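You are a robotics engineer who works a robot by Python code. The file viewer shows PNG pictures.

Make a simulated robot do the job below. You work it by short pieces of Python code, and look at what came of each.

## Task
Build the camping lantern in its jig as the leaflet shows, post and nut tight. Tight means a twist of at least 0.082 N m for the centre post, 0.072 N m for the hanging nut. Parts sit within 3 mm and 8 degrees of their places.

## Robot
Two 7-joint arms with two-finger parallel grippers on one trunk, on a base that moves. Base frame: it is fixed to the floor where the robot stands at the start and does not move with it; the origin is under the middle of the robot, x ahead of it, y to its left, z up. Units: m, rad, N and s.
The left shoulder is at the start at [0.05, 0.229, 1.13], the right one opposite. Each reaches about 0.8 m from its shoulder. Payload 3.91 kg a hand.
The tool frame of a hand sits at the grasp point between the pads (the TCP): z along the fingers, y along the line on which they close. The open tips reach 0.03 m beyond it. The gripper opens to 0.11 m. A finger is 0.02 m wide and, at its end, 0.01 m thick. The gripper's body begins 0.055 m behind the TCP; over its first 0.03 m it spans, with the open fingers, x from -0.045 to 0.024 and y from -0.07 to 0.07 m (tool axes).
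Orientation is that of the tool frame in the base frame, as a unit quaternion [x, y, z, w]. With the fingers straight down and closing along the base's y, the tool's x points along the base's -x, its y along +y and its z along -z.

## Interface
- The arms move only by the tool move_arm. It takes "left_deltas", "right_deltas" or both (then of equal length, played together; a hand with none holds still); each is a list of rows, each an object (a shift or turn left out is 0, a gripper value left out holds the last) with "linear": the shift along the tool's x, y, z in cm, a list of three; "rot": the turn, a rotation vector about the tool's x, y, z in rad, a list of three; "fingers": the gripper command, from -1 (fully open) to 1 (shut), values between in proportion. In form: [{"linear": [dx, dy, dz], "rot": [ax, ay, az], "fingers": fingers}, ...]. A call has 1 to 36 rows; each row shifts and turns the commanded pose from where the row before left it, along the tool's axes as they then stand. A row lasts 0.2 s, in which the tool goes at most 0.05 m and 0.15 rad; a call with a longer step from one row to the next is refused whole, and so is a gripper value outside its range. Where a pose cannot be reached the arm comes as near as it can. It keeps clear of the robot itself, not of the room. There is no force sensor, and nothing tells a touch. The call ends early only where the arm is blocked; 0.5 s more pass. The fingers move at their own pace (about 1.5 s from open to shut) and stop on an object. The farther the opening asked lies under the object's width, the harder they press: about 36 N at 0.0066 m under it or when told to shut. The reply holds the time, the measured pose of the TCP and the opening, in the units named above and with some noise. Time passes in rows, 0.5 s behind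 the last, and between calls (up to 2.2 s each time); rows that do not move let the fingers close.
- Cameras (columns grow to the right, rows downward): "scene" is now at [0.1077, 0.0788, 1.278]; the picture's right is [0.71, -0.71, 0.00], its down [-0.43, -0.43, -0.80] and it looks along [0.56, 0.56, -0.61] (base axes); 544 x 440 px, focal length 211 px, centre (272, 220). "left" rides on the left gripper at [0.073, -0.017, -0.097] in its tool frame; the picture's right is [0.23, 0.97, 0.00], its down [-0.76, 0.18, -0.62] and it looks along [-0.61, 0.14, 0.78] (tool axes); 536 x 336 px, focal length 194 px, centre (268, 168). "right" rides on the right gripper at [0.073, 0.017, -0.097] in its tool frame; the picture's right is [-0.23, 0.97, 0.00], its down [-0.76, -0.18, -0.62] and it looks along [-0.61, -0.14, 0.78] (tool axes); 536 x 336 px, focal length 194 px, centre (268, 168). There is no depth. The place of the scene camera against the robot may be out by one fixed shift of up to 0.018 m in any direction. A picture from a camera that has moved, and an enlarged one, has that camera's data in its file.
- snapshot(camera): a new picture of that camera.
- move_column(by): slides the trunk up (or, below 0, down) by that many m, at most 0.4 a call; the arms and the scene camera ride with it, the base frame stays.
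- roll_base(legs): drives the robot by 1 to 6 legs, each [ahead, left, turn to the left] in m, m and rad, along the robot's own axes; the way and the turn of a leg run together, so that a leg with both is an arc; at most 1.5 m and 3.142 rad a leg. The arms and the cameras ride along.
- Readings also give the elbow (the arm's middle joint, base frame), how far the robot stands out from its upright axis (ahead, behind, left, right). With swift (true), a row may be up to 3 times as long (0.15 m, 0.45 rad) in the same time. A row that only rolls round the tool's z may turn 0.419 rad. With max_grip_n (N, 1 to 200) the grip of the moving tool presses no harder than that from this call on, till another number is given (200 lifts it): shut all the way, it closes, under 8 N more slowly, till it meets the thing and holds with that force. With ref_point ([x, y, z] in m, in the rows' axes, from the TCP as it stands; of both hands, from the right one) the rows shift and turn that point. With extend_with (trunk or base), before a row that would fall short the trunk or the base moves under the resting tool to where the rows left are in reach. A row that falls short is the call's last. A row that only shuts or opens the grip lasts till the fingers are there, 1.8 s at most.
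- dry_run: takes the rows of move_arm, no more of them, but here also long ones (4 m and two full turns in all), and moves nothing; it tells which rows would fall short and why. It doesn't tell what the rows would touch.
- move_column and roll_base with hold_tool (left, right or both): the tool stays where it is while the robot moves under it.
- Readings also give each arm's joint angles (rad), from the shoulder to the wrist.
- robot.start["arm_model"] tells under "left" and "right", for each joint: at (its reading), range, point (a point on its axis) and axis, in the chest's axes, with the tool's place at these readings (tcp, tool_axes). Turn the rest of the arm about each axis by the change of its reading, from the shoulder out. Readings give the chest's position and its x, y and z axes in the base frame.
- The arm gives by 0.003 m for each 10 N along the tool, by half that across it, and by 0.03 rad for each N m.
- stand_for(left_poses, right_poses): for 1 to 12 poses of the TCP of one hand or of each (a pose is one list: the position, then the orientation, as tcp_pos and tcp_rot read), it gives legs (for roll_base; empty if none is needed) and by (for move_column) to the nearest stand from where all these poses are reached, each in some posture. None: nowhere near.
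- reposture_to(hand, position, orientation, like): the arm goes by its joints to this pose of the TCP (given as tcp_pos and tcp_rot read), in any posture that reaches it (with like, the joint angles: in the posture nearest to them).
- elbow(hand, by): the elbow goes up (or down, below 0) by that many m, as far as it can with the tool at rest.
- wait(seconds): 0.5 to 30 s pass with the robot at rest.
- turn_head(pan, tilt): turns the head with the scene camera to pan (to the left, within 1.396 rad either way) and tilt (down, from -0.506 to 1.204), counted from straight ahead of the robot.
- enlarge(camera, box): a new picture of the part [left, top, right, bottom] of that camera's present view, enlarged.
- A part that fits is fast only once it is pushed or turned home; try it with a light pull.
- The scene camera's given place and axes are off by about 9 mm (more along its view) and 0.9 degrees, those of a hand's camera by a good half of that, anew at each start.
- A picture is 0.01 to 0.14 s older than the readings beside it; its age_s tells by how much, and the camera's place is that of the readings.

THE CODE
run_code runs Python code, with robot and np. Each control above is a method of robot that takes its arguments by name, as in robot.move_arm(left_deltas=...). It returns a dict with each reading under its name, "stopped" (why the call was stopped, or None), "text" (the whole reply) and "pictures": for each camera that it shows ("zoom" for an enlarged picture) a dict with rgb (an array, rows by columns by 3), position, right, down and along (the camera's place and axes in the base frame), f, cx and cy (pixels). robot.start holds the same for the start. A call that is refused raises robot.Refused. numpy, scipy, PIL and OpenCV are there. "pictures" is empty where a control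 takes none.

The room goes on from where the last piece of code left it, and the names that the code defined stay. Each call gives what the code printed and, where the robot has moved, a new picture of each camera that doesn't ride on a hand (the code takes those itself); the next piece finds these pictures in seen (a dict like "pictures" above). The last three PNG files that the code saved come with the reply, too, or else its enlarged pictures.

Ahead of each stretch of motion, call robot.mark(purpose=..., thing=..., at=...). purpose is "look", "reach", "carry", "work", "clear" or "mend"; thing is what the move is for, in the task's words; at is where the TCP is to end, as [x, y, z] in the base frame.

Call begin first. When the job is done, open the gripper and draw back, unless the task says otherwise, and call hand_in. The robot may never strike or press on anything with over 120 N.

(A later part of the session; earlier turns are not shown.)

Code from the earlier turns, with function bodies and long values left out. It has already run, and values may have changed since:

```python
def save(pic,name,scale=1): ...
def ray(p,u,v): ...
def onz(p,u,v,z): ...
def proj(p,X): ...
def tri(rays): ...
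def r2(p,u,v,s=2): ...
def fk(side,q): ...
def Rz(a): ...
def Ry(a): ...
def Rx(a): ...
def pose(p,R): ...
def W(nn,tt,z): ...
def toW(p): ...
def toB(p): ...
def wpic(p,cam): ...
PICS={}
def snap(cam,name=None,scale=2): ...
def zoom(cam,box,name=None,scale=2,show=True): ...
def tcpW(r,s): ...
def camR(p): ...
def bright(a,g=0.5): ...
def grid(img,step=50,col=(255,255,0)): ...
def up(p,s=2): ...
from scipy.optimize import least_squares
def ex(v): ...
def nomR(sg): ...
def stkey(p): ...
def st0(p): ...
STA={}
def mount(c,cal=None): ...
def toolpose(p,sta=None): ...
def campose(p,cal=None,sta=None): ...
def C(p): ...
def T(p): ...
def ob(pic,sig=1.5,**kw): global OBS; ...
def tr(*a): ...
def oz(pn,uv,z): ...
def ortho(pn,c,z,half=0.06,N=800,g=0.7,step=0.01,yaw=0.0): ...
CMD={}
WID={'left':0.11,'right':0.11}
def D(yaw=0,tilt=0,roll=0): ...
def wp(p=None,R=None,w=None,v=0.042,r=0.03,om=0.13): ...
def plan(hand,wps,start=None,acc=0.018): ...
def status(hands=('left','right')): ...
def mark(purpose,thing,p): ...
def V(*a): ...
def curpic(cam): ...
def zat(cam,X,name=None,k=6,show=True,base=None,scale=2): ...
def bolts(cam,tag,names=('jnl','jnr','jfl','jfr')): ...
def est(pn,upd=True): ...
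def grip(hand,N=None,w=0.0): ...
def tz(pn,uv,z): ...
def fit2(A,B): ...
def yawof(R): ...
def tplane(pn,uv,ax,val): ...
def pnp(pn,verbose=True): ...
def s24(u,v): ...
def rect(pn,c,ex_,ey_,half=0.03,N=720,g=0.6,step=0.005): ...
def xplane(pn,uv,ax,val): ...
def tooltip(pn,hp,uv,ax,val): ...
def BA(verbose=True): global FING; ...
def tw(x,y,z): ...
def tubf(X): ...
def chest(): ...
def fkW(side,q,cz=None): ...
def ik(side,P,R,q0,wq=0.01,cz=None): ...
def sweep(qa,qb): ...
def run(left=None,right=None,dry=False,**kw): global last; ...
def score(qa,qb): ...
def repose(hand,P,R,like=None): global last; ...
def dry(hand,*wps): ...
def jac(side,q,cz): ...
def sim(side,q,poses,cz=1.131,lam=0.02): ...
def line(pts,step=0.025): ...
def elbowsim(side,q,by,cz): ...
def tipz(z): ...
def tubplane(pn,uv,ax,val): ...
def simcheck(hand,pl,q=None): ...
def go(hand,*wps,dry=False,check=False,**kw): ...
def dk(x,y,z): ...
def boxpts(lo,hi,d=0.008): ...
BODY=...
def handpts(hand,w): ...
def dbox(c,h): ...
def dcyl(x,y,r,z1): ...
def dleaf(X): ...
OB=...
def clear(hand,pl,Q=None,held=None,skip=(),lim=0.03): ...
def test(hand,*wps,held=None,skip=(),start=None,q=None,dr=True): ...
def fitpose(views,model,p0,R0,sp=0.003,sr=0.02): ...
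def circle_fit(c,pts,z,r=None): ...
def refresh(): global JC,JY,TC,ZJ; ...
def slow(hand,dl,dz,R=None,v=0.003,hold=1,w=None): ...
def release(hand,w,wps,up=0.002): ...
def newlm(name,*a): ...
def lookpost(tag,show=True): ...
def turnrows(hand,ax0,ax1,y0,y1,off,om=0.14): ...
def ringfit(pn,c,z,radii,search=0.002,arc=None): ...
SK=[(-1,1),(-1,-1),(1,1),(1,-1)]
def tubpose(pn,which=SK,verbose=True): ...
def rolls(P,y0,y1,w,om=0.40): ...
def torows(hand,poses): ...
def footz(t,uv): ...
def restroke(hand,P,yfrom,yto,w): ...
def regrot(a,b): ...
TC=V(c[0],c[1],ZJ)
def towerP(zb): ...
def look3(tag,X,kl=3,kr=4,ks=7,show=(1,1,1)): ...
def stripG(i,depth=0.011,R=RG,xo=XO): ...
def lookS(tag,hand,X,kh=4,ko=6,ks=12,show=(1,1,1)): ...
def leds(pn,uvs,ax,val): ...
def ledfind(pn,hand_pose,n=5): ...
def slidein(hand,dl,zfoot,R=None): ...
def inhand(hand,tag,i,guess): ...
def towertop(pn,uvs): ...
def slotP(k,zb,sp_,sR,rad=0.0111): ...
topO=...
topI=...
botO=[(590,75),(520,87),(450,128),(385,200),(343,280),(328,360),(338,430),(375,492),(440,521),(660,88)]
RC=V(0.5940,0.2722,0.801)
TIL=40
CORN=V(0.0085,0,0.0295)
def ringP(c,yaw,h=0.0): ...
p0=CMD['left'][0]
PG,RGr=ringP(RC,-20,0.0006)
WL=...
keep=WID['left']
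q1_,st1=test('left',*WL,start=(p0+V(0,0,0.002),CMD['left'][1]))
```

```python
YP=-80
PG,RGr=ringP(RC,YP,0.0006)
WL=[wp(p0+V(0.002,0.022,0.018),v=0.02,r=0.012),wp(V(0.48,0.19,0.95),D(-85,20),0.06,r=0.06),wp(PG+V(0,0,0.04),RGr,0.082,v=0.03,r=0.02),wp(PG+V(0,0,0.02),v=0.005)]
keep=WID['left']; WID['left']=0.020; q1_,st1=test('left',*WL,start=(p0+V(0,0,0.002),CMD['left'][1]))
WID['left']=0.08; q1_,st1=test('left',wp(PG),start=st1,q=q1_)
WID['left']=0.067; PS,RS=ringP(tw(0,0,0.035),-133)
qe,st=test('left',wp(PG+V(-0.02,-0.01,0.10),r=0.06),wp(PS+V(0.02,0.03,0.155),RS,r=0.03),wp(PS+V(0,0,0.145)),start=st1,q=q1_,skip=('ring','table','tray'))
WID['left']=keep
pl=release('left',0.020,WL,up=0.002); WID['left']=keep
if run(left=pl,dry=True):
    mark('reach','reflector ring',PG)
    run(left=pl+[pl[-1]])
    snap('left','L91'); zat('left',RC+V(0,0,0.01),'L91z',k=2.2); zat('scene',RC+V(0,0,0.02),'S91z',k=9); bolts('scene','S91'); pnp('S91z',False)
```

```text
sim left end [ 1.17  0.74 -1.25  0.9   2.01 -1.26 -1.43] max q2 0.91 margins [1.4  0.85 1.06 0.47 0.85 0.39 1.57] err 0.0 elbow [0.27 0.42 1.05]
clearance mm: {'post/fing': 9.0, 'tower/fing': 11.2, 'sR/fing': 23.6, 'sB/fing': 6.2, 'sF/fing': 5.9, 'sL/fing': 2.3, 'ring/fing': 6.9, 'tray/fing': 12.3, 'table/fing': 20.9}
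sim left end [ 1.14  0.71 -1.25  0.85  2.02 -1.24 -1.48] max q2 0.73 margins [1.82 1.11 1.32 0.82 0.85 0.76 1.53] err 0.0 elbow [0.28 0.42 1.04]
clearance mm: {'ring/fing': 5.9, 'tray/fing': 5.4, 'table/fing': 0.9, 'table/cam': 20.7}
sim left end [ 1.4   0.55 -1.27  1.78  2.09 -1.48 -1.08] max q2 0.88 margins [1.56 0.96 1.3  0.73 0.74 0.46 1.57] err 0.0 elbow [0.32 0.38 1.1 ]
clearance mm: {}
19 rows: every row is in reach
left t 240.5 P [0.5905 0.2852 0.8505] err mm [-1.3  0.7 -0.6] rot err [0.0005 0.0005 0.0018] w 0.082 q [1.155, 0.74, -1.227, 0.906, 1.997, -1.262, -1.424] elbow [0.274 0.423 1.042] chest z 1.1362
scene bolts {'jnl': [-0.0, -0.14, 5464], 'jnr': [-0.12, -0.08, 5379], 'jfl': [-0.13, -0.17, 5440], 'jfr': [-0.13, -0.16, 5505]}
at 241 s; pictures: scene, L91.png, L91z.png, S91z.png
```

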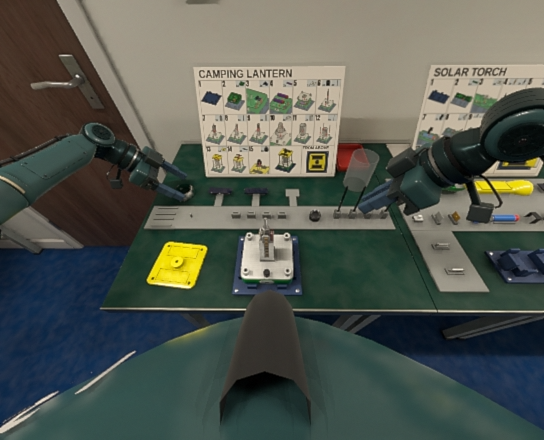

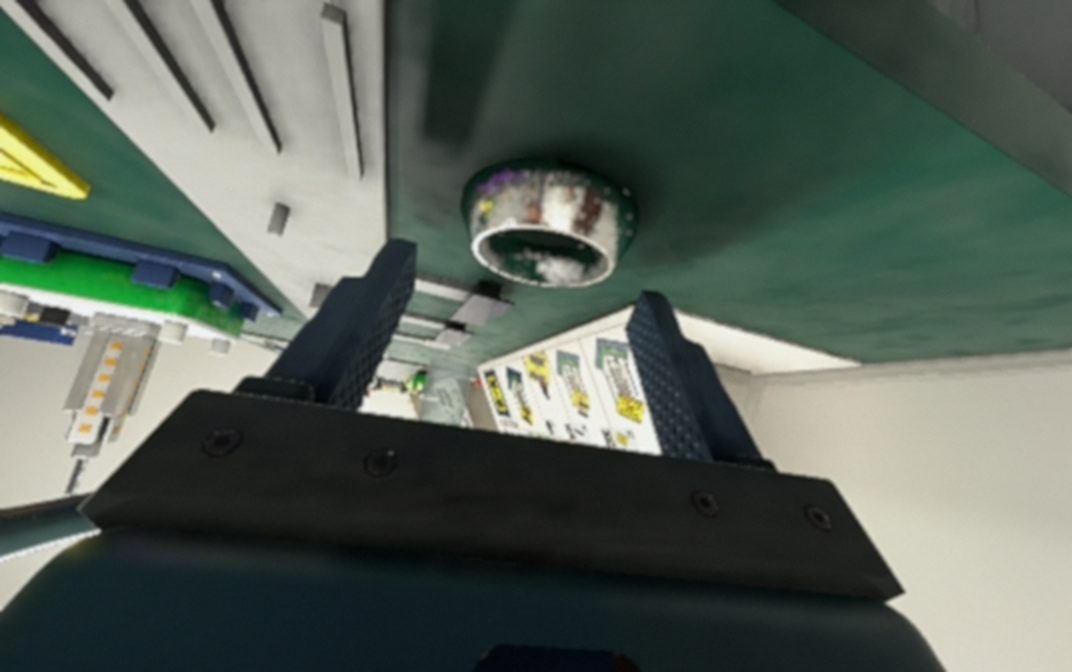

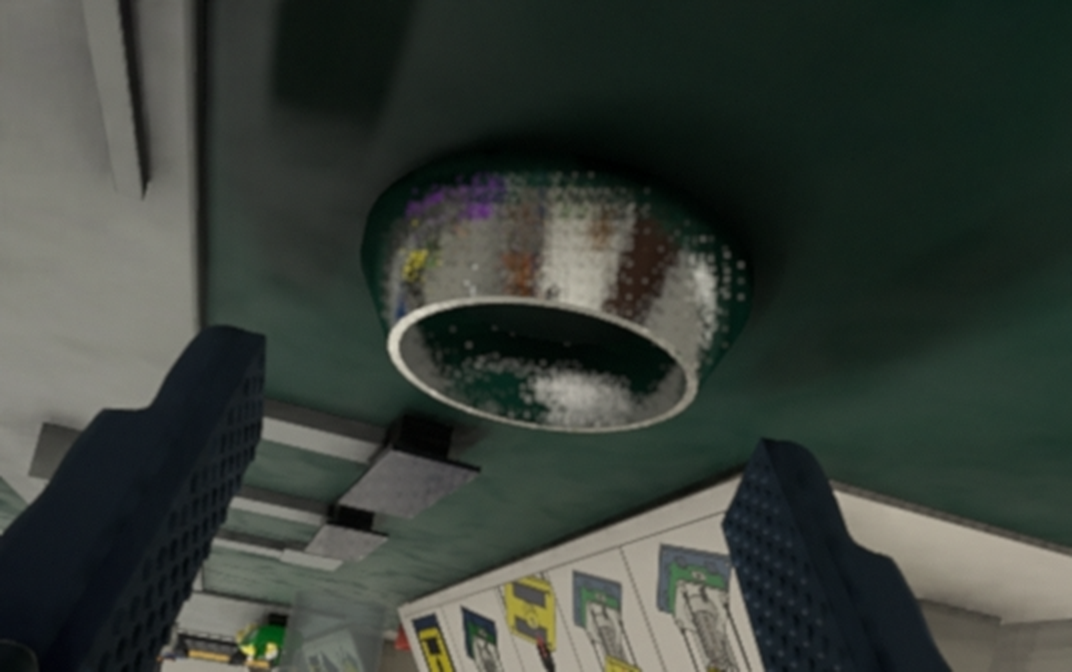

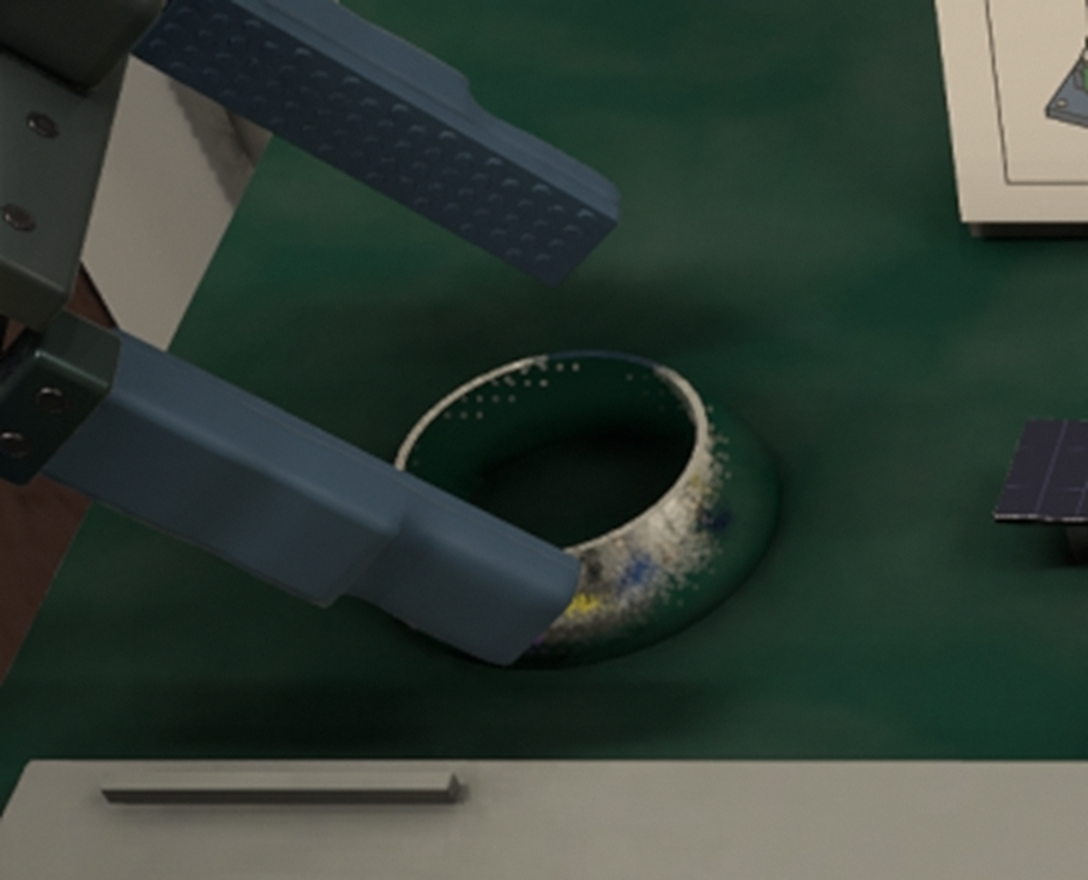

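```python
P,R=est('L91z')
tl=[(388,345),(410,313),(460,299),(530,298),(610,315),(670,345),(697,385),(675,414),(610,432),(530,427),(460,407),(405,373)]
ts=[(396,462),(420,420),(470,382),(540,354),(600,351),(660,366),(700,400),(707,445),(685,493),(640,528),(590,549)]
for z in (0.817,0.819,0.821,0.823): print(z,circle_fit(C('L91z'),tl,z),circle_fit(C('S91z'),ts,z))
bs=[(779,485),(770,535),(735,585),(680,625),(610,655),(540,668),(750,425)]
for z in (0.799,0.801,0.803): print('bot',z,circle_fit(C('S91z'),bs,z),circle_fit(C('L91z'),[(362,250),(375,205),(420,170),(480,152),(560,152),(640,175),(710,215),(750,275),(745,320)],z))
X,e=tr('L91z',(764,439),'S91z',(554,287)); print('pad corner',X,e,'in tool',R.T@(X-P)*1000)
print('near pad corner in tool',tz('L91z',(265,337),0.0303)*1000,'far',tz('L91z',(764,439),0.0303)*1000)
```

```text
left actual [0.5906 0.2849 0.8502] actual-cmd mm [-1.2   0.48 -0.93] rot [-0.0007 -0.0013  0.0031]
0.817 (array([0.5963, 0.2713, 0.0261]), np.float64(0.0005550552016761155)) (array([0.5956, 0.2729, 0.0261]), np.float64(0.0006296272564150461))
0.819 (array([0.5949, 0.2757, 0.0252]), np.float64(0.0005360287094791777)) (array([0.5935, 0.2717, 0.026 ]), np.float64(0.0006267782166566004))
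0.821 (array([0.5934, 0.2802, 0.0244]), np.float64(0.0005170022172557402)) (array([0.5914, 0.2704, 0.0258]), np.float64(0.0006239291769412486))
0.823 (array([0.592 , 0.2846, 0.0235]), np.float64(0.0004979757250661784)) (array([0.5892, 0.2692, 0.0257]), np.float64(0.00062108013717313))
bot 0.799 (array([0.5978, 0.2752, 0.0345]), np.float64(0.00017079665755335288)) (array([0.5964, 0.2703, 0.0341]), np.float64(0.0007502118734375521))
bot 0.801 (array([0.5957, 0.274 , 0.0344]), np.float64(0.00017005405147807462)) (array([0.5953, 0.2737, 0.0332]), np.float64(0.0007305588029195287))
bot 0.803 (array([0.5937, 0.2728, 0.0342]), np.float64(0.00016931144539764076)) (array([0.5942, 0.2771, 0.0323]), np.float64(0.0007109057321808762))
pad corner [0.6342 0.2811 0.8211] 0.45 in tool [10.0108 42.188  29.6752]
near pad corner in tool [  9.1227 -42.1635  30.3   ] far [ 9.3151 42.8649 30.3   ]
at 241 s; pictures: none, as the robot has not moved
```

```python
RC=V(0.5950,0.2728,0.801); CORN=V(0.0095,0,0.0300)
PG,RGr=ringP(RC,YP,0.0007); PG=PG+V(0.0006,-0.0002,0)
mark('reach','reflector ring',PG)
run(left=plan('left',[wp(PG+V(0,0,0.005),v=0.006,r=0.001),wp(PG,v=0.002,w=0.076)]))
zat('left',RC+V(0,0,0.005),'L92z',k=2.2); zat('scene',RC+V(0,0,0.01),'S92z',k=10); bolts('scene','S92'); pnp('S92z',False); P,R=est('L92z')
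```

```text
left t 242.2 P [0.5916 0.2867 0.8307] err mm [-1.9  2.3 -0.5] rot err [0.0005 0.0005 0.0018] w 0.0761 q [1.127, 0.71, -1.22, 0.85, 1.993, -1.251, -1.468] elbow [0.275 0.416 1.033] chest z 1.1362
scene bolts {'jnl': [-0.1, -0.11, 5472], 'jnr': [-0.21, -0.04, 5371], 'jfl': [-0.23, -0.13, 5480], 'jfr': [-0.21, -0.17, 5444]}
left actual [0.5913 0.2859 0.8304] actual-cmd mm [-2.19  1.44 -0.79] rot [-0.0006  0.0015  0.0053]
at 242 s; pictures: scene, L92z.png, S92z.png
```

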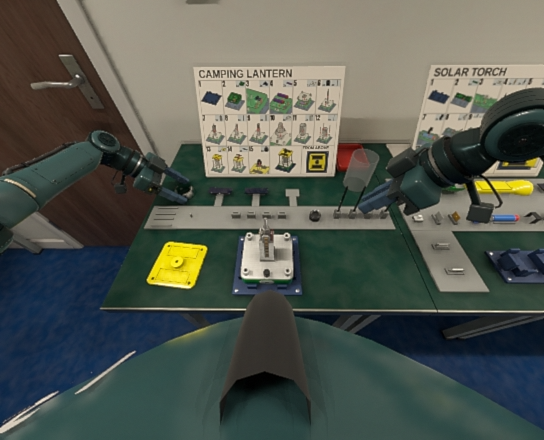

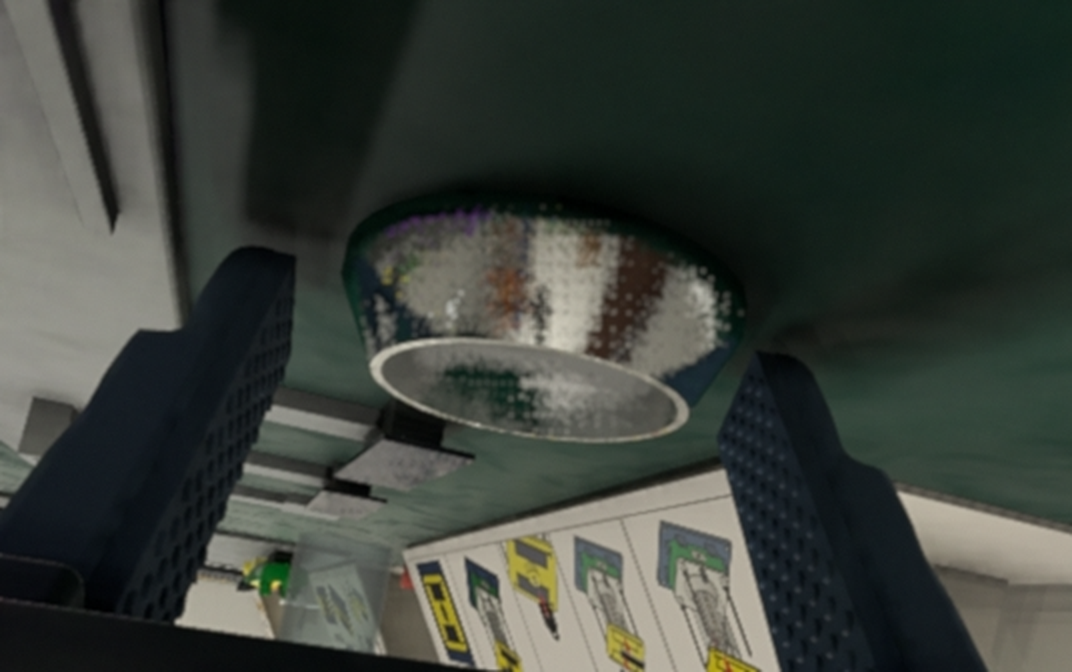

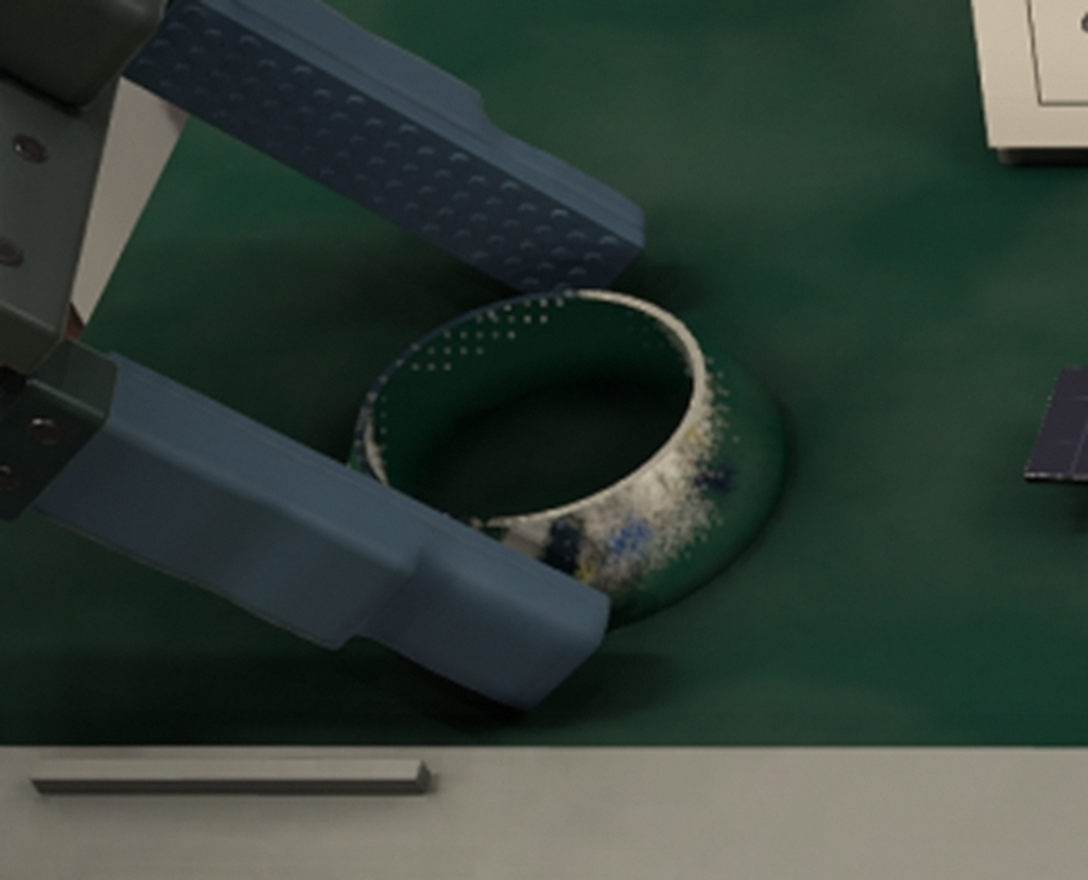

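```python
def circ3(views,r,c0,n0,sn=1e-4,sc=0.01):
    "views: [(camera, pts 2x px)]; circle of radius r; returns centre, normal"
    a=np.cross(n0,V(0.3,0.9,0.1));a/=np.linalg.norm(a);b=np.cross(n0,a)
    th=np.linspace(0,2*np.pi,720,endpoint=False)
    def res(x):
        Rr=ex(a*x[3]+b*x[4]); X=c0+x[:3]+r*(np.cos(th)[:,None]*(Rr@a)+np.sin(th)[:,None]*(Rr@b)); e=[]
        for c,pts in views:
            U=proj(c,X); Tn=np.roll(U,-1,0)-np.roll(U,1,0); Tn/=np.linalg.norm(Tn,axis=1)[:,None]
            for uv in pts:
                d=V(*uv)/2-U; i=np.argmin((d*d).sum(1)); e.append((d[i,0]*Tn[i,1]-d[i,1]*Tn[i,0])/0.8)
        return np.concatenate([e,x[:3]/sc,x[3:]/sn])
    s=least_squares(res,np.zeros(5),x_scale=0.001,diff_step=None); print('circ res',np.abs(s.fun[:-5]).max().round(1))
    return c0+s.x[:3],ex(a*s.x[3]+b*s.x[4])@n0
tl=[(370,366),(390,346),(440,338),(520,341),(600,357),(660,381),(690,412),(670,434),(600,442),(520,435),(440,416),(385,391)]
c,n_=circ3([(C('L92z'),tl)],0.0259,RC+V(0,0,0.0165),V(0,0,1)); print(c)
corner=P+R@CORN; f=Rz(np.radians(YP))@V(1,0,0); l=Rz(np.radians(YP))@V(0,1,0)
print('ring ahead of corner',(c-corner)@f*1000,'left',(c-corner)@l*1000,'top above corner',(c-corner)[2]*1000,'corner z',corner[2])
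```

```text
circ res 1.0
[0.5949 0.2747 0.8173]
ring ahead of corner -0.43743597510377624 left 1.5512348064895245 top above corner 15.960965413905793 corner z 0.8013263278964404
at 242 s; pictures: none, as the robot has not moved
```

```python
grip('left',15)
zat('left',RC+V(0,0,0.005),'L93z',k=2.2)
mark('carry','reflector ring',ringP(tw(0,0,0.035),-133)[0])
run(left=plan('left',[wp(CMD['left'][0]+V(0,0,0.02),v=0.008)]))
zat('left',RC+V(0,0,0.025),'L94z',k=2.2); zat('scene',RC+V(0,0,0.03),'S94z',k=10)
```

```text
left t 243.3 P [0.5917 0.2864 0.8311] err mm [-1.8  2.  -0.1] rot err [-0.0014 -0.0002  0.0038] w 0.0642 q [1.127, 0.71, -1.218, 0.85, 1.993, -1.253, -1.468] elbow [0.275 0.416 1.033] chest z 1.1362
left t 244.2 P [0.5912 0.2855 0.8499] err mm [-2.3  1.  -1.3] rot err [0.0005 0.0005 0.0018] w 0.0642 q [1.15, 0.735, -1.211, 0.899, 1.984, -1.269, -1.424] elbow [0.274 0.423 1.045] chest z 1.1362
at 244 s; pictures: scene, L93z.png, L94z.png, S94z.png
```

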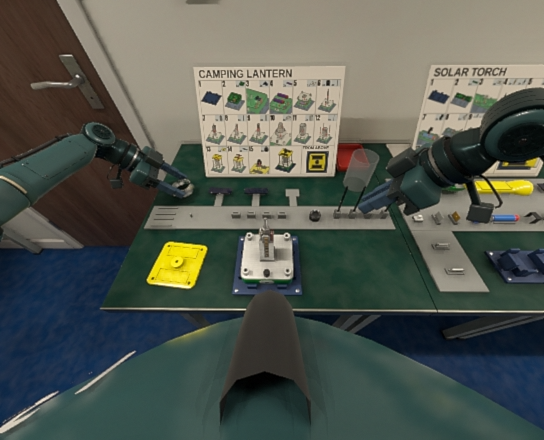

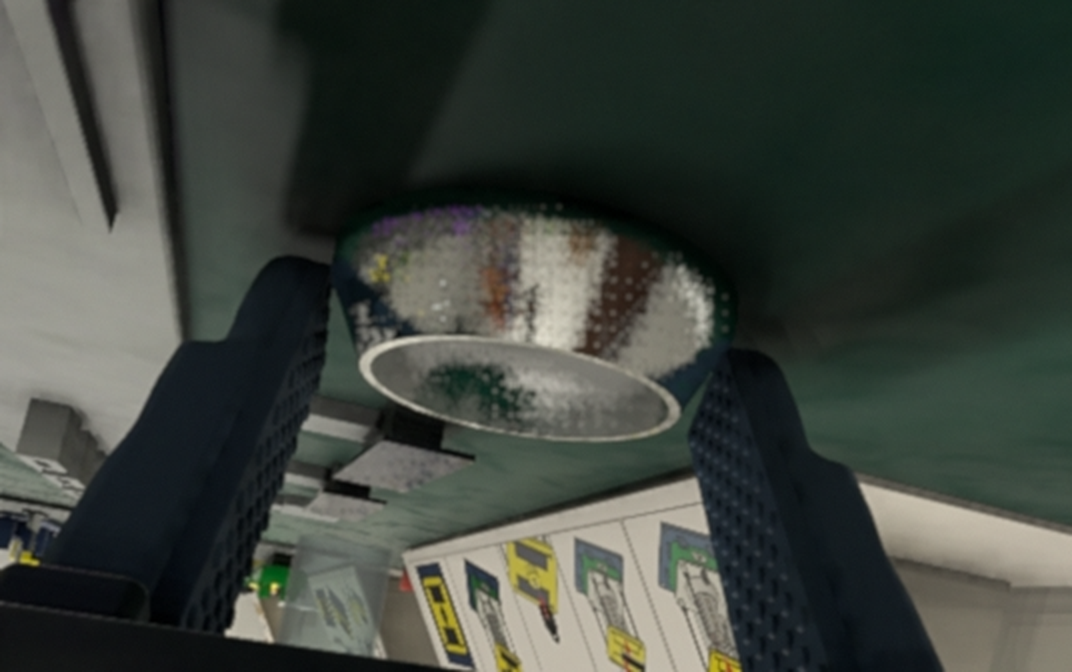

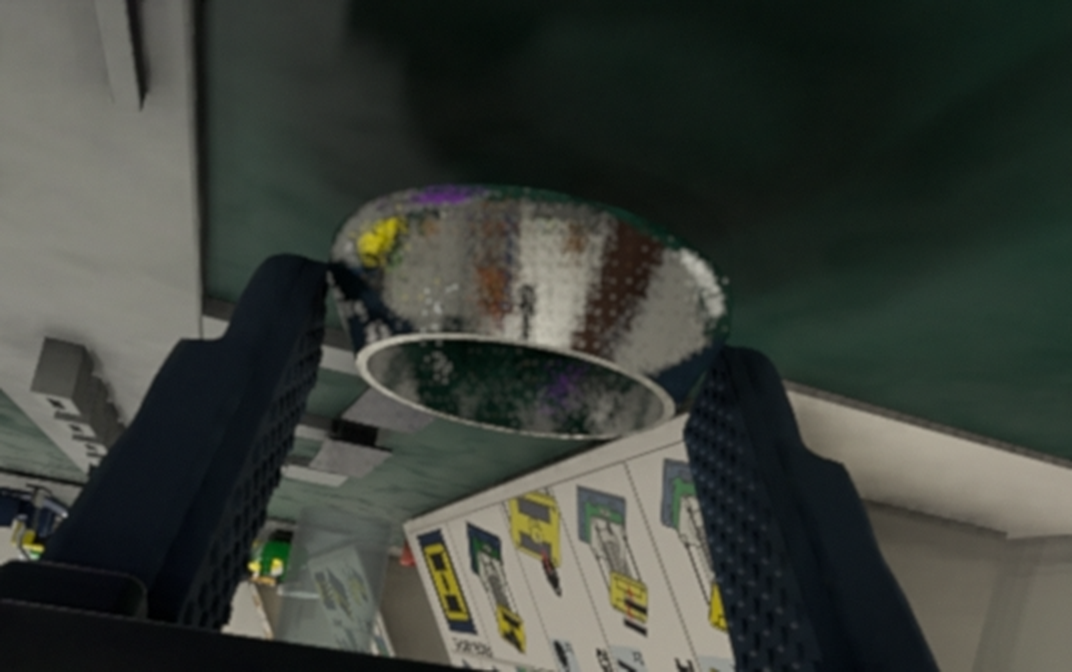

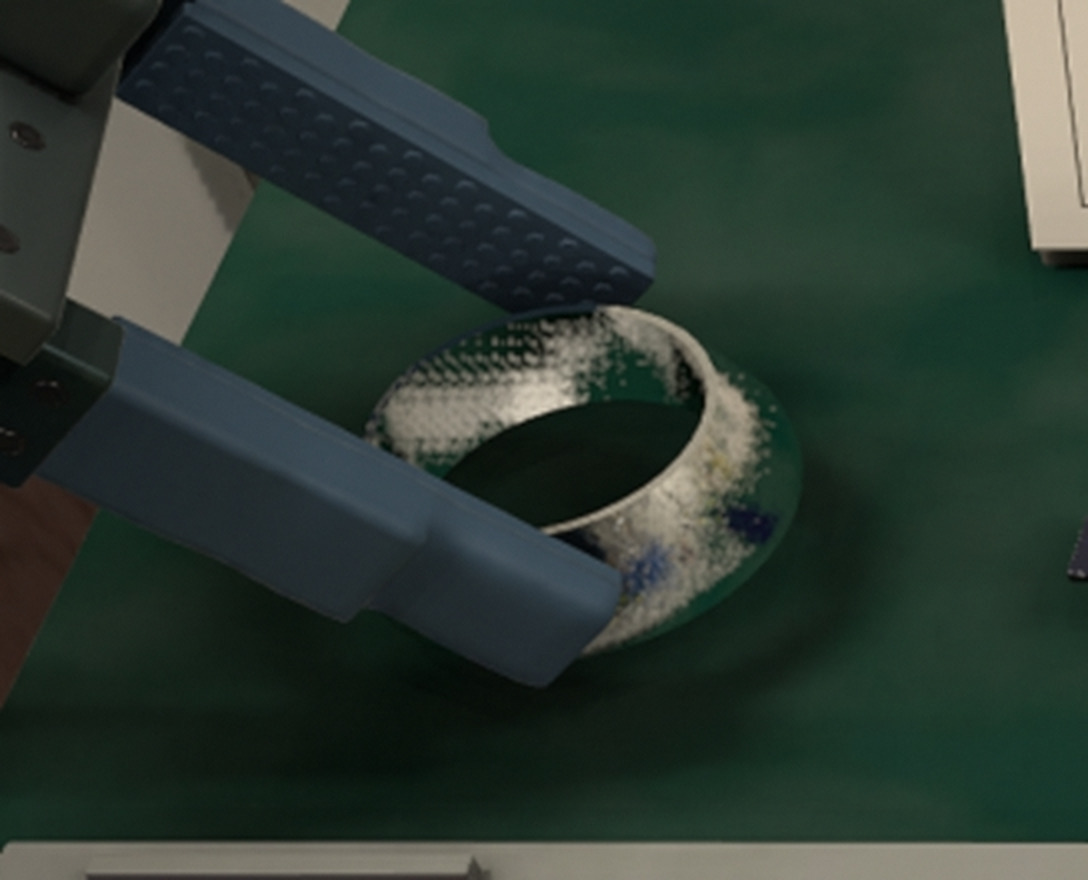

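```python
up_t=RGr.T@V(0,0,1)
tl=[(356,362),(376,341),(430,333),(510,337),(590,353),(648,378),(676,410),(655,431),(590,438),(510,431),(430,412),(372,387)]
ct,nt=circ3([(T('L94z'),tl)],0.0259,CORN+up_t*0.016,up_t,sn=0.02,sc=0.002); print(ct*1000,nt,up_t,(RGr@(ct-CORN))*1000)
rb=ct-up_t*0.0165
th=np.linspace(0,2*np.pi,40); heldR=rb+np.array([RGr.T@V(r*np.cos(a),r*np.sin(a),h) for a in th for r,h in [(0.034,0),(0.0236,0.0165),(0.0315,0)]])
RS=D(-133,TIL)
def ringT(zb): return tw(0,0.0002,zb)-RS@rb
OB.pop('ring',None); p0=CMD['left'][0]
W2=[wp(p0+V(-0.02,-0.015,0.09),D(-90,TIL),r=0.07),wp(ringT(0.185)+V(0.025,0.028,0.002),RS,r=0.03),wp(ringT(0.178),v=0.02,r=0.008),wp(ringT(0.145),v=0.012,r=0.001),wp(ringT(0.137),v=0.004)]
test('left',*W2,held=heldR,skip=('table','tray'))
pl=plan('left',W2); run(left=pl)
P,R=lookS('95','left',tw(0,0,0.135),kh=2.2,ko=3.5,ks=8); print('ring foot by hand',tubf(P+R@rb))
```

```text
circ res 0.9
[-0.4278 -0.0019 18.2191] [-0.6411 -0.0007 -0.7675] [-0.6428  0.     -0.766 ] [ 0.0037 -0.0323 15.4061]
sim left end [ 1.3   0.56 -1.28  1.78  2.01 -1.45 -1.12] max q2 0.81 margins [1.58 0.95 1.28 0.73 0.76 0.43 1.58] err 0.0 elbow [0.32 0.38 1.07]
clearance mm: {'post/held': 16.4, 'post/fing': -4.6, 'sR/fing': 12.0, 'sB/fing': 11.6, 'sF/fing': 11.6, 'sL/fing': 11.4, 'sR/held': 20.1, 'sB/held': 20.4, 'sF/held': 20.3, 'sL/held': 20.0}
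17 rows: every row is in reach
left t 247.9 P [0.362  0.022  0.9746] err mm [-1.7 -0.4 -1.4] rot err [-0.0014 -0.0032  0.0003] w 0.0642 q [1.319, 0.559, -1.306, 1.785, 2.018, -1.433, -1.131] elbow [0.313 0.377 1.074] chest z 1.1365
left bolts {'jfr': [-0.43, -0.44, 5791]}
left actual [0.3624 0.0212 0.9739] actual-cmd mm [-1.32 -1.08 -2.15] rot [-0.0026 -0.0013 -0.0002]
right bolts {'jnr': [-0.3, 1.28, 6065], 'jfr': [-0.12, 1.1, 5274]}
scene bolts {'jnl': [-0.06, -0.17, 5465], 'jnr': [-0.14, -0.1, 5370], 'jfl': [-0.07, -0.17, 5759], 'jfr': [-0.03, -0.21, 5866]}
ring foot by hand [ -1.26  -0.98 134.86]
at 248 s; pictures: scene, L95z.png, R95z.png, S95z.png
```

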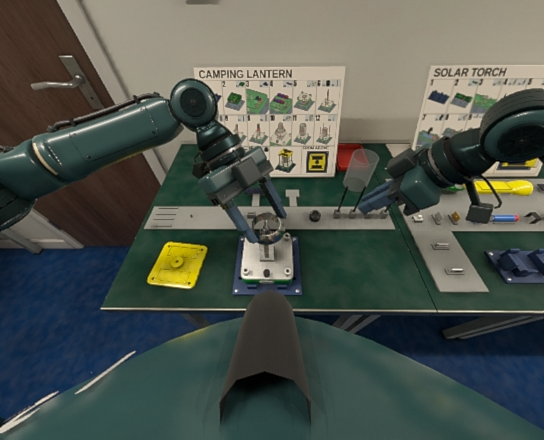

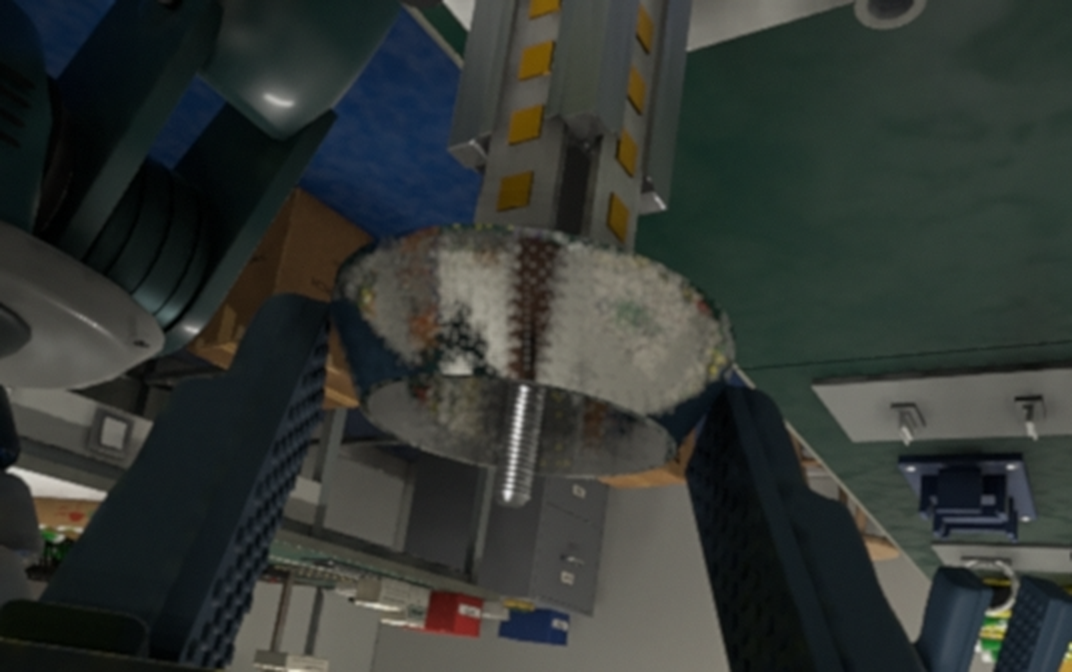

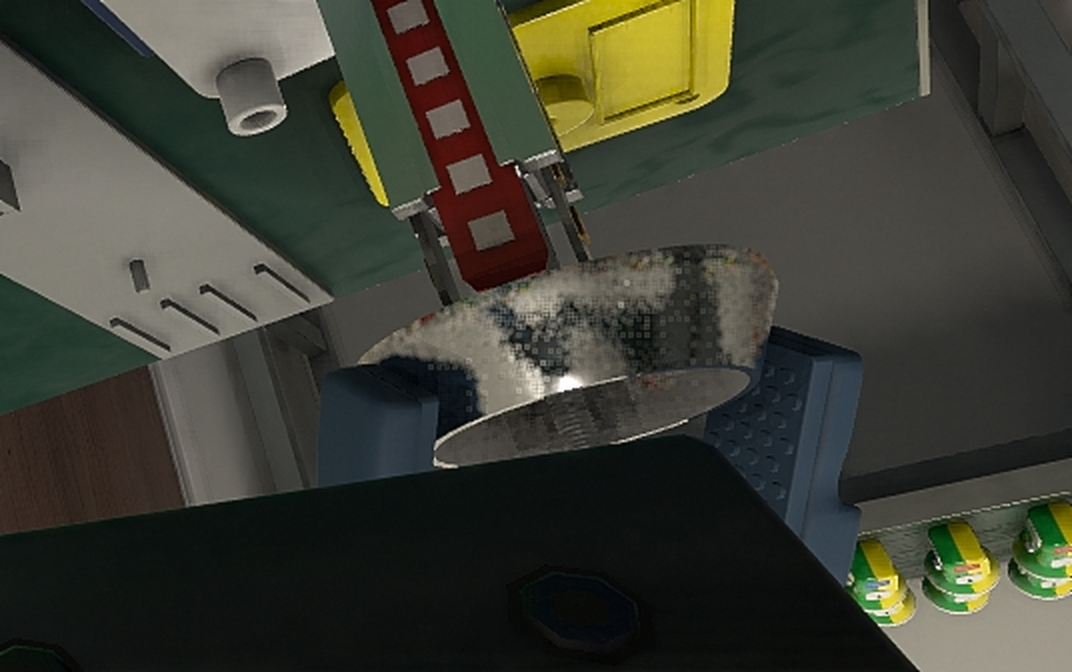

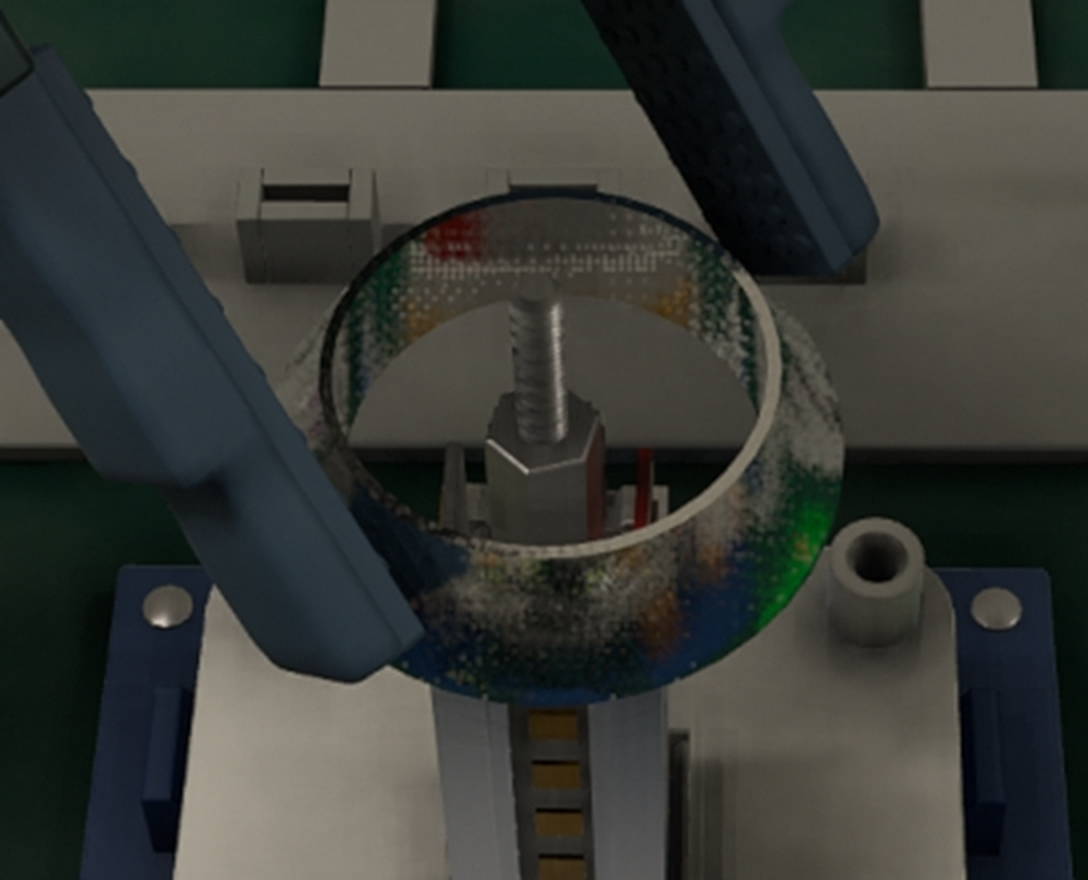

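```python
ts=[(319,380),(340,300),(400,235),(480,200),(560,191),(650,205),(730,255),(775,320),(782,390),(755,465),(690,522),(620,550),(550,558),(470,546)]
trr=[(434,455),(460,430),(520,405),(600,381),(680,368),(730,365),(751,378),(730,398),(680,420),(620,441)]
c,n_=circ3([(C('S95z'),ts),(C('R95z'),trr)],0.0259,tw(0,0,0.151),V(0,0,1),sn=0.02); print(tubf(c),n_)
```

```text
circ res 5.0
[ -1.63  -1.08 151.75] [0.0058 0.0162 0.9999]
at 248 s; pictures: none, as the robot has not moved
```

```python
CO=V(0.0011,0.0010,0)
run(left=plan('left',[wp(ringT(0.128)+CO,v=0.005,r=0.003),wp(ringT(0.055)+CO,v=0.014,r=0.001),wp(ringT(0.048)+CO,v=0.004)]))
P,R=lookS('96','left',tw(0,0,0.07),kh=1.5,ko=2.6,ks=6,show=(0,1,1)); print('ring foot by hand',tubf(P+R@rb))
```

```text
left t 250.4 P [0.3633 0.0233 0.8862] err mm [-1.6 -0.  -0.8] rot err [-0.0014 -0.0032  0.0003] w 0.0642 q [1.178, 0.555, -1.393, 1.726, 1.895, -1.337, -1.26] elbow [0.305 0.375 1.033] chest z 1.1347
left bolts {'jnl': [0.77, -0.24, 4887], 'jfr': [-0.86, 0.3, 6982]}
left actual [0.3639 0.0228 0.8868] actual-cmd mm [-0.89 -0.51 -0.27] rot [-0.0021 -0.0026  0.0016]
right bolts {'jnr': [-0.37, 1.29, 6165], 'jfr': [-0.17, 1.2, 5269]}
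scene bolts {'jnl': [-0.08, -0.23, 5444], 'jnr': [-0.16, -0.13, 5393], 'jfr': [-0.13, -0.24, 5804]}
ring foot by hand [ 0.29  0.62 47.72]
at 250 s; pictures: scene, R96z.png, S96z.png
```

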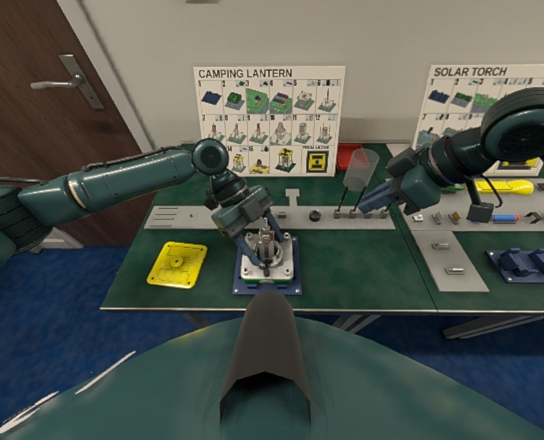

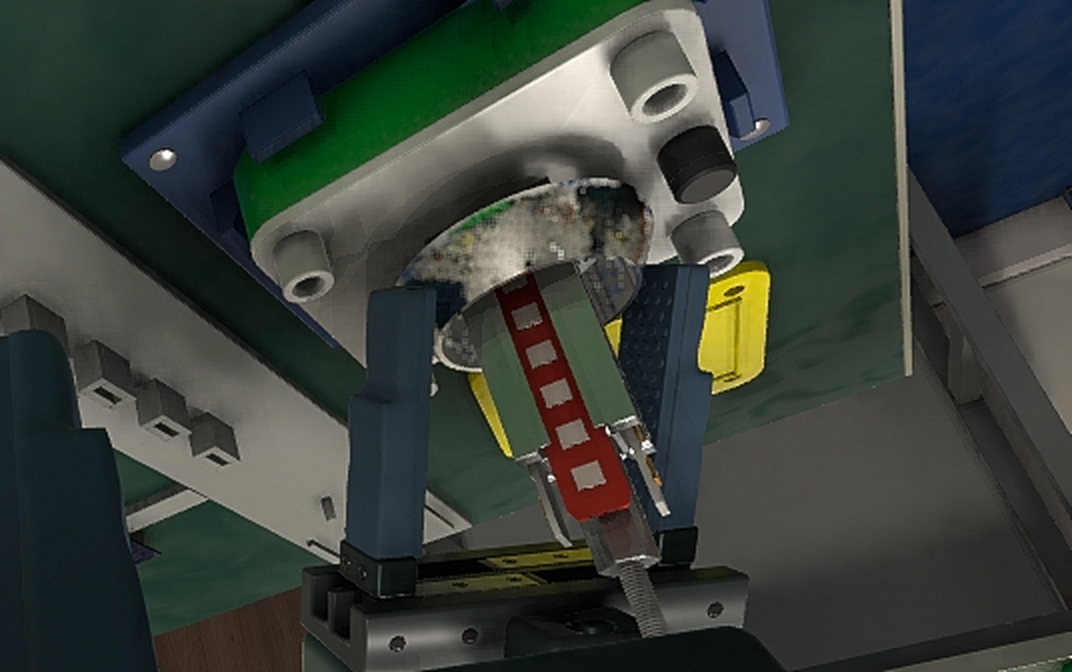

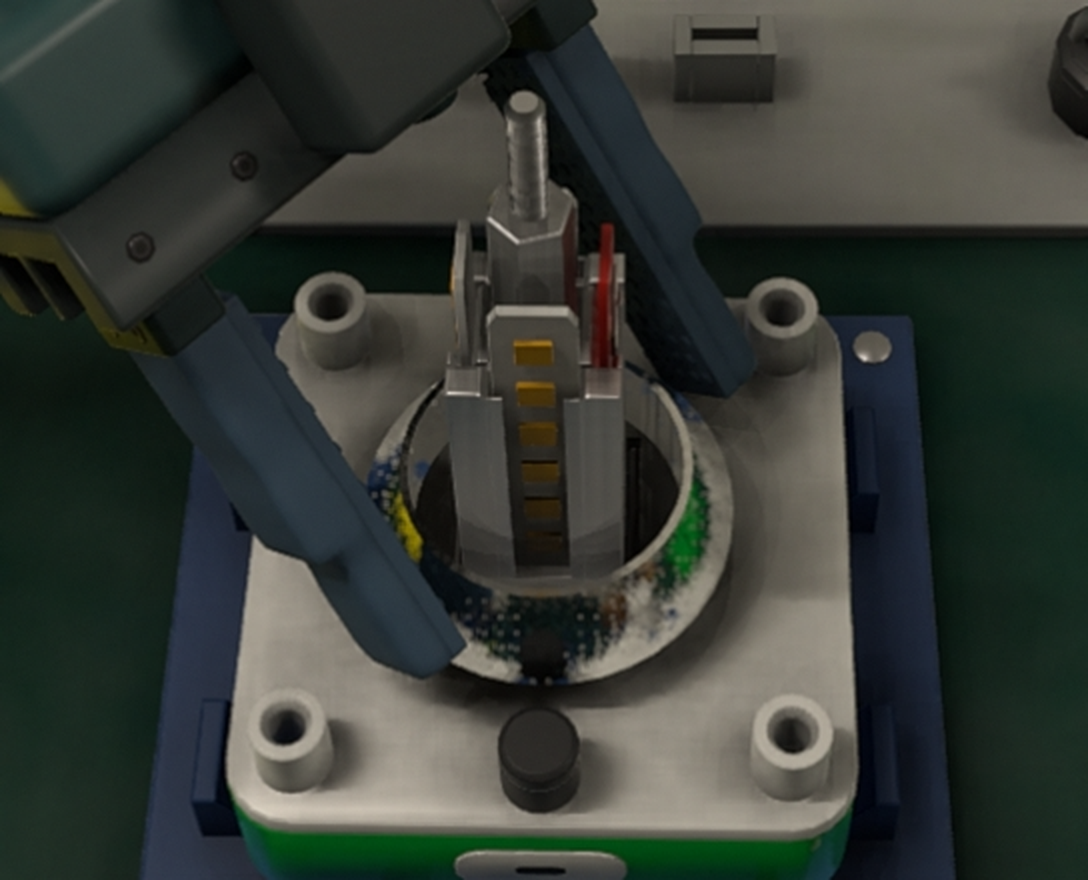

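```python
ts=[(402,470),(412,425),(440,387),(660,387),(685,430),(693,475),(680,525),(645,568),(600,591),(545,598),(490,590)]
c,n_=circ3([(C('S96z'),ts)],0.0259,tw(0,0,0.0642),V(0,0,1),sn=0.01,sc=0.001); print(tubf(c),n_)
tc,ya=tubpose('S96z'); dl=(V(tc[0],tc[1],0)-c)[:2]*1000; print(dl)
slow('left',np.clip(dl,-1,1)*0.8,-13.5,v=0.003,hold=0)
P,R=lookS('97','left',tw(0,0,0.05),kh=1.5,ko=3.5,ks=7,show=(0,1,1)); print('ring foot by hand',tubf(P+R@rb))
```

```text
circ res 1.8
[-0.43 -0.2  62.31] [ 0.0079 -0.0005  1.    ]
S96z deck centre [0.3554 0.0134] yaw -1.13 res [[-0.18, -0.22], [-0.18, 0.17], [0.24, 0.07], [0.12, -0.01]]
[0.3204 0.2407]
left t 251.5 P [0.3642 0.0233 0.876 ] err mm [-0.8 -0.2  2.5] rot err [-0.0018 -0.0014 -0.0001] w 0.0642 q [1.173, 0.555, -1.421, 1.709, 1.897, -1.314, -1.288] elbow [0.302 0.375 1.033] chest z 1.1358
left bolts {'jnl': [-0.83, -1.11, 5045], 'jfr': [-0.27, -1.64, 6371]}
left actual [0.3638 0.0236 0.8756] actual-cmd mm [-1.23  0.09  2.06] rot [-0.0017  0.0011  0.0003]
right bolts {'jnr': [-0.34, 1.35, 5976], 'jfr': [-0.2, 1.15, 5259]}
scene bolts {'jnl': [-0.09, -0.11, 5377], 'jnr': [-0.16, -0.04, 5417], 'jfr': [-0.08, -0.13, 5804]}
ring foot by hand [ 0.07  1.43 36.58]
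at 252 s; pictures: scene, R97z.png, S97z.png
```

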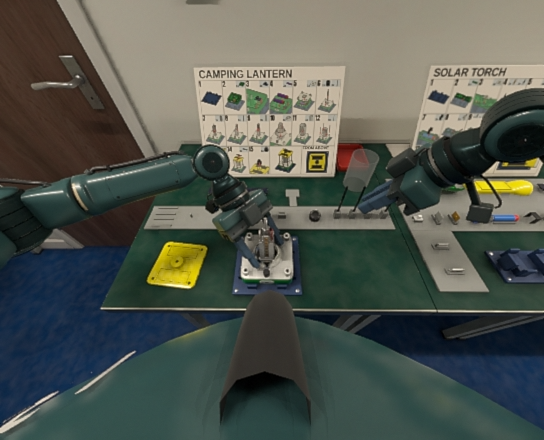

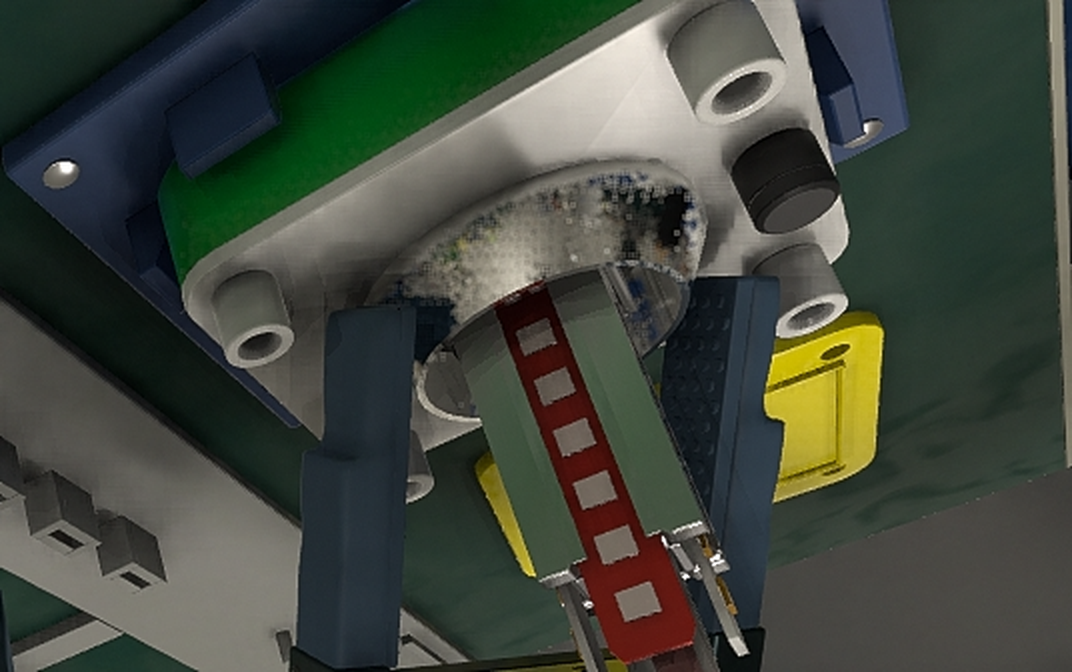

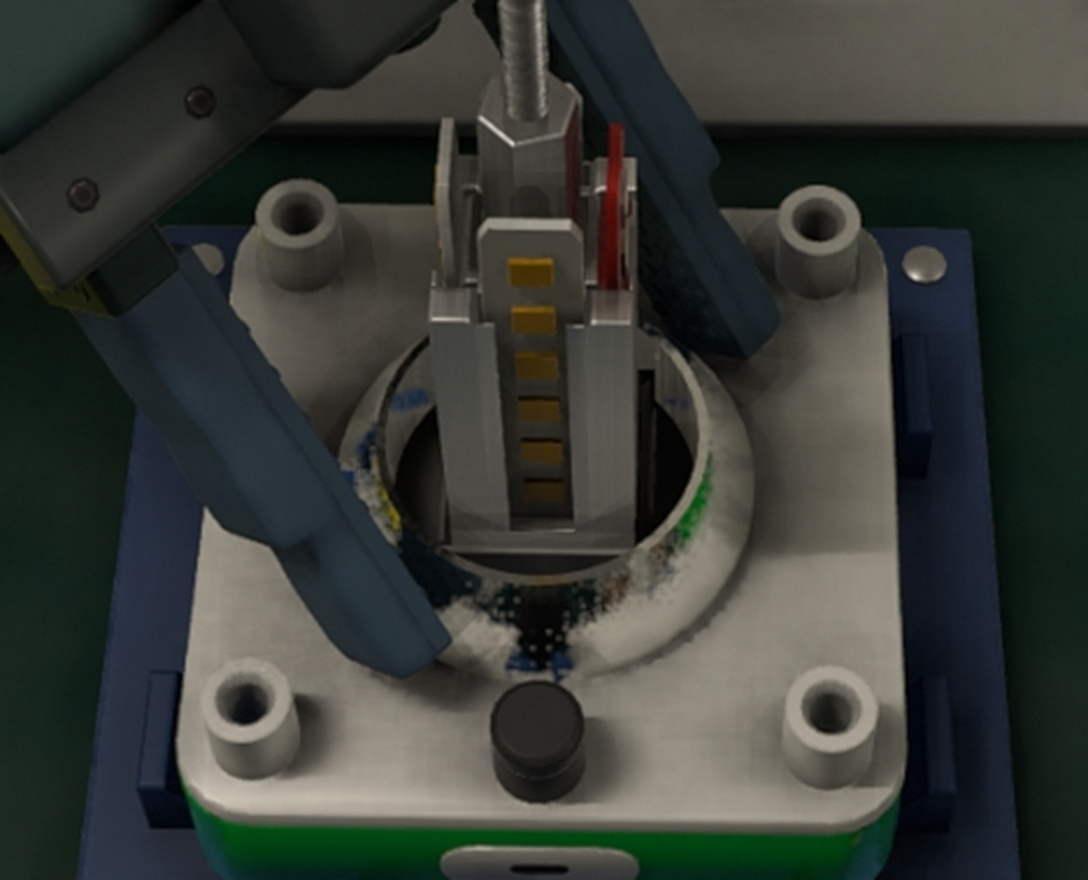

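```python
ts=[(374,455),(383,405),(415,352),(660,335),(695,375),(711,440),(700,500),(660,548),(600,578),(540,585),(480,577)]
c,n_=circ3([(C('S97z'),ts)],0.0259,tw(0,0,0.0513),V(0,0,1),sn=0.005,sc=0.001); print('ring',tubf(c),n_); tc,ya=tubpose('S97z')
gb=[(302,620),(320,580),(370,550),(440,543),(520,560),(590,605),(560,748),(500,753),(430,742),(320,668)]
gt=[(435,230),(470,180),(540,155),(600,152),(690,175),(760,215),(805,285),(780,335),(720,362),(660,366),(580,352),(500,312),(455,275)]
STA[stkey(PICS['S90g'])]=STA[stkey(PICS['S90z'])]
print(circle_fit(C('S90g'),gb,0.801))
for z in (0.895,0.90,0.905,0.91): print(z,circle_fit(C('S90g'),gt,z))
zat('scene',V(0.5,-0.235,0.87),'S97r',k=6)
for nm in ['leaf1','leaf2','leaf3','leaf4']: print(nm,PICS[nm]['rgb'].shape)
zat('scene',V(0.72,0.06,0.885),'lfA',k=5)
```

```text
circ res 2.1
ring [ 0.05  0.73 51.5 ] [ 0.0032 -0.002   1.    ]
S97z deck centre [0.3553 0.0135] yaw -1.14 res [[-0.14, -0.19], [-0.15, 0.12], [0.21, 0.1], [0.08, -0.04]]
(array([ 0.6319, -0.2586,  0.0353]), np.float64(0.0008994090679715211))
0.895 (array([ 0.6454, -0.2662,  0.0362]), np.float64(0.001372612640429649))
0.9 (array([ 0.6383, -0.2626,  0.0357]), np.float64(0.0013537687938720566))
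0.905 (array([ 0.6311, -0.2589,  0.0352]), np.float64(0.001334924947198425))
0.91 (array([ 0.624 , -0.2553,  0.0348]), np.float64(0.0013160811004978151))
leaf1 (440, 544, 3)
leaf2 (440, 544, 3)
leaf3 (440, 544, 3)
leaf4 (440, 544, 3)
at 252 s; pictures: S97r.png, lfA.png
```

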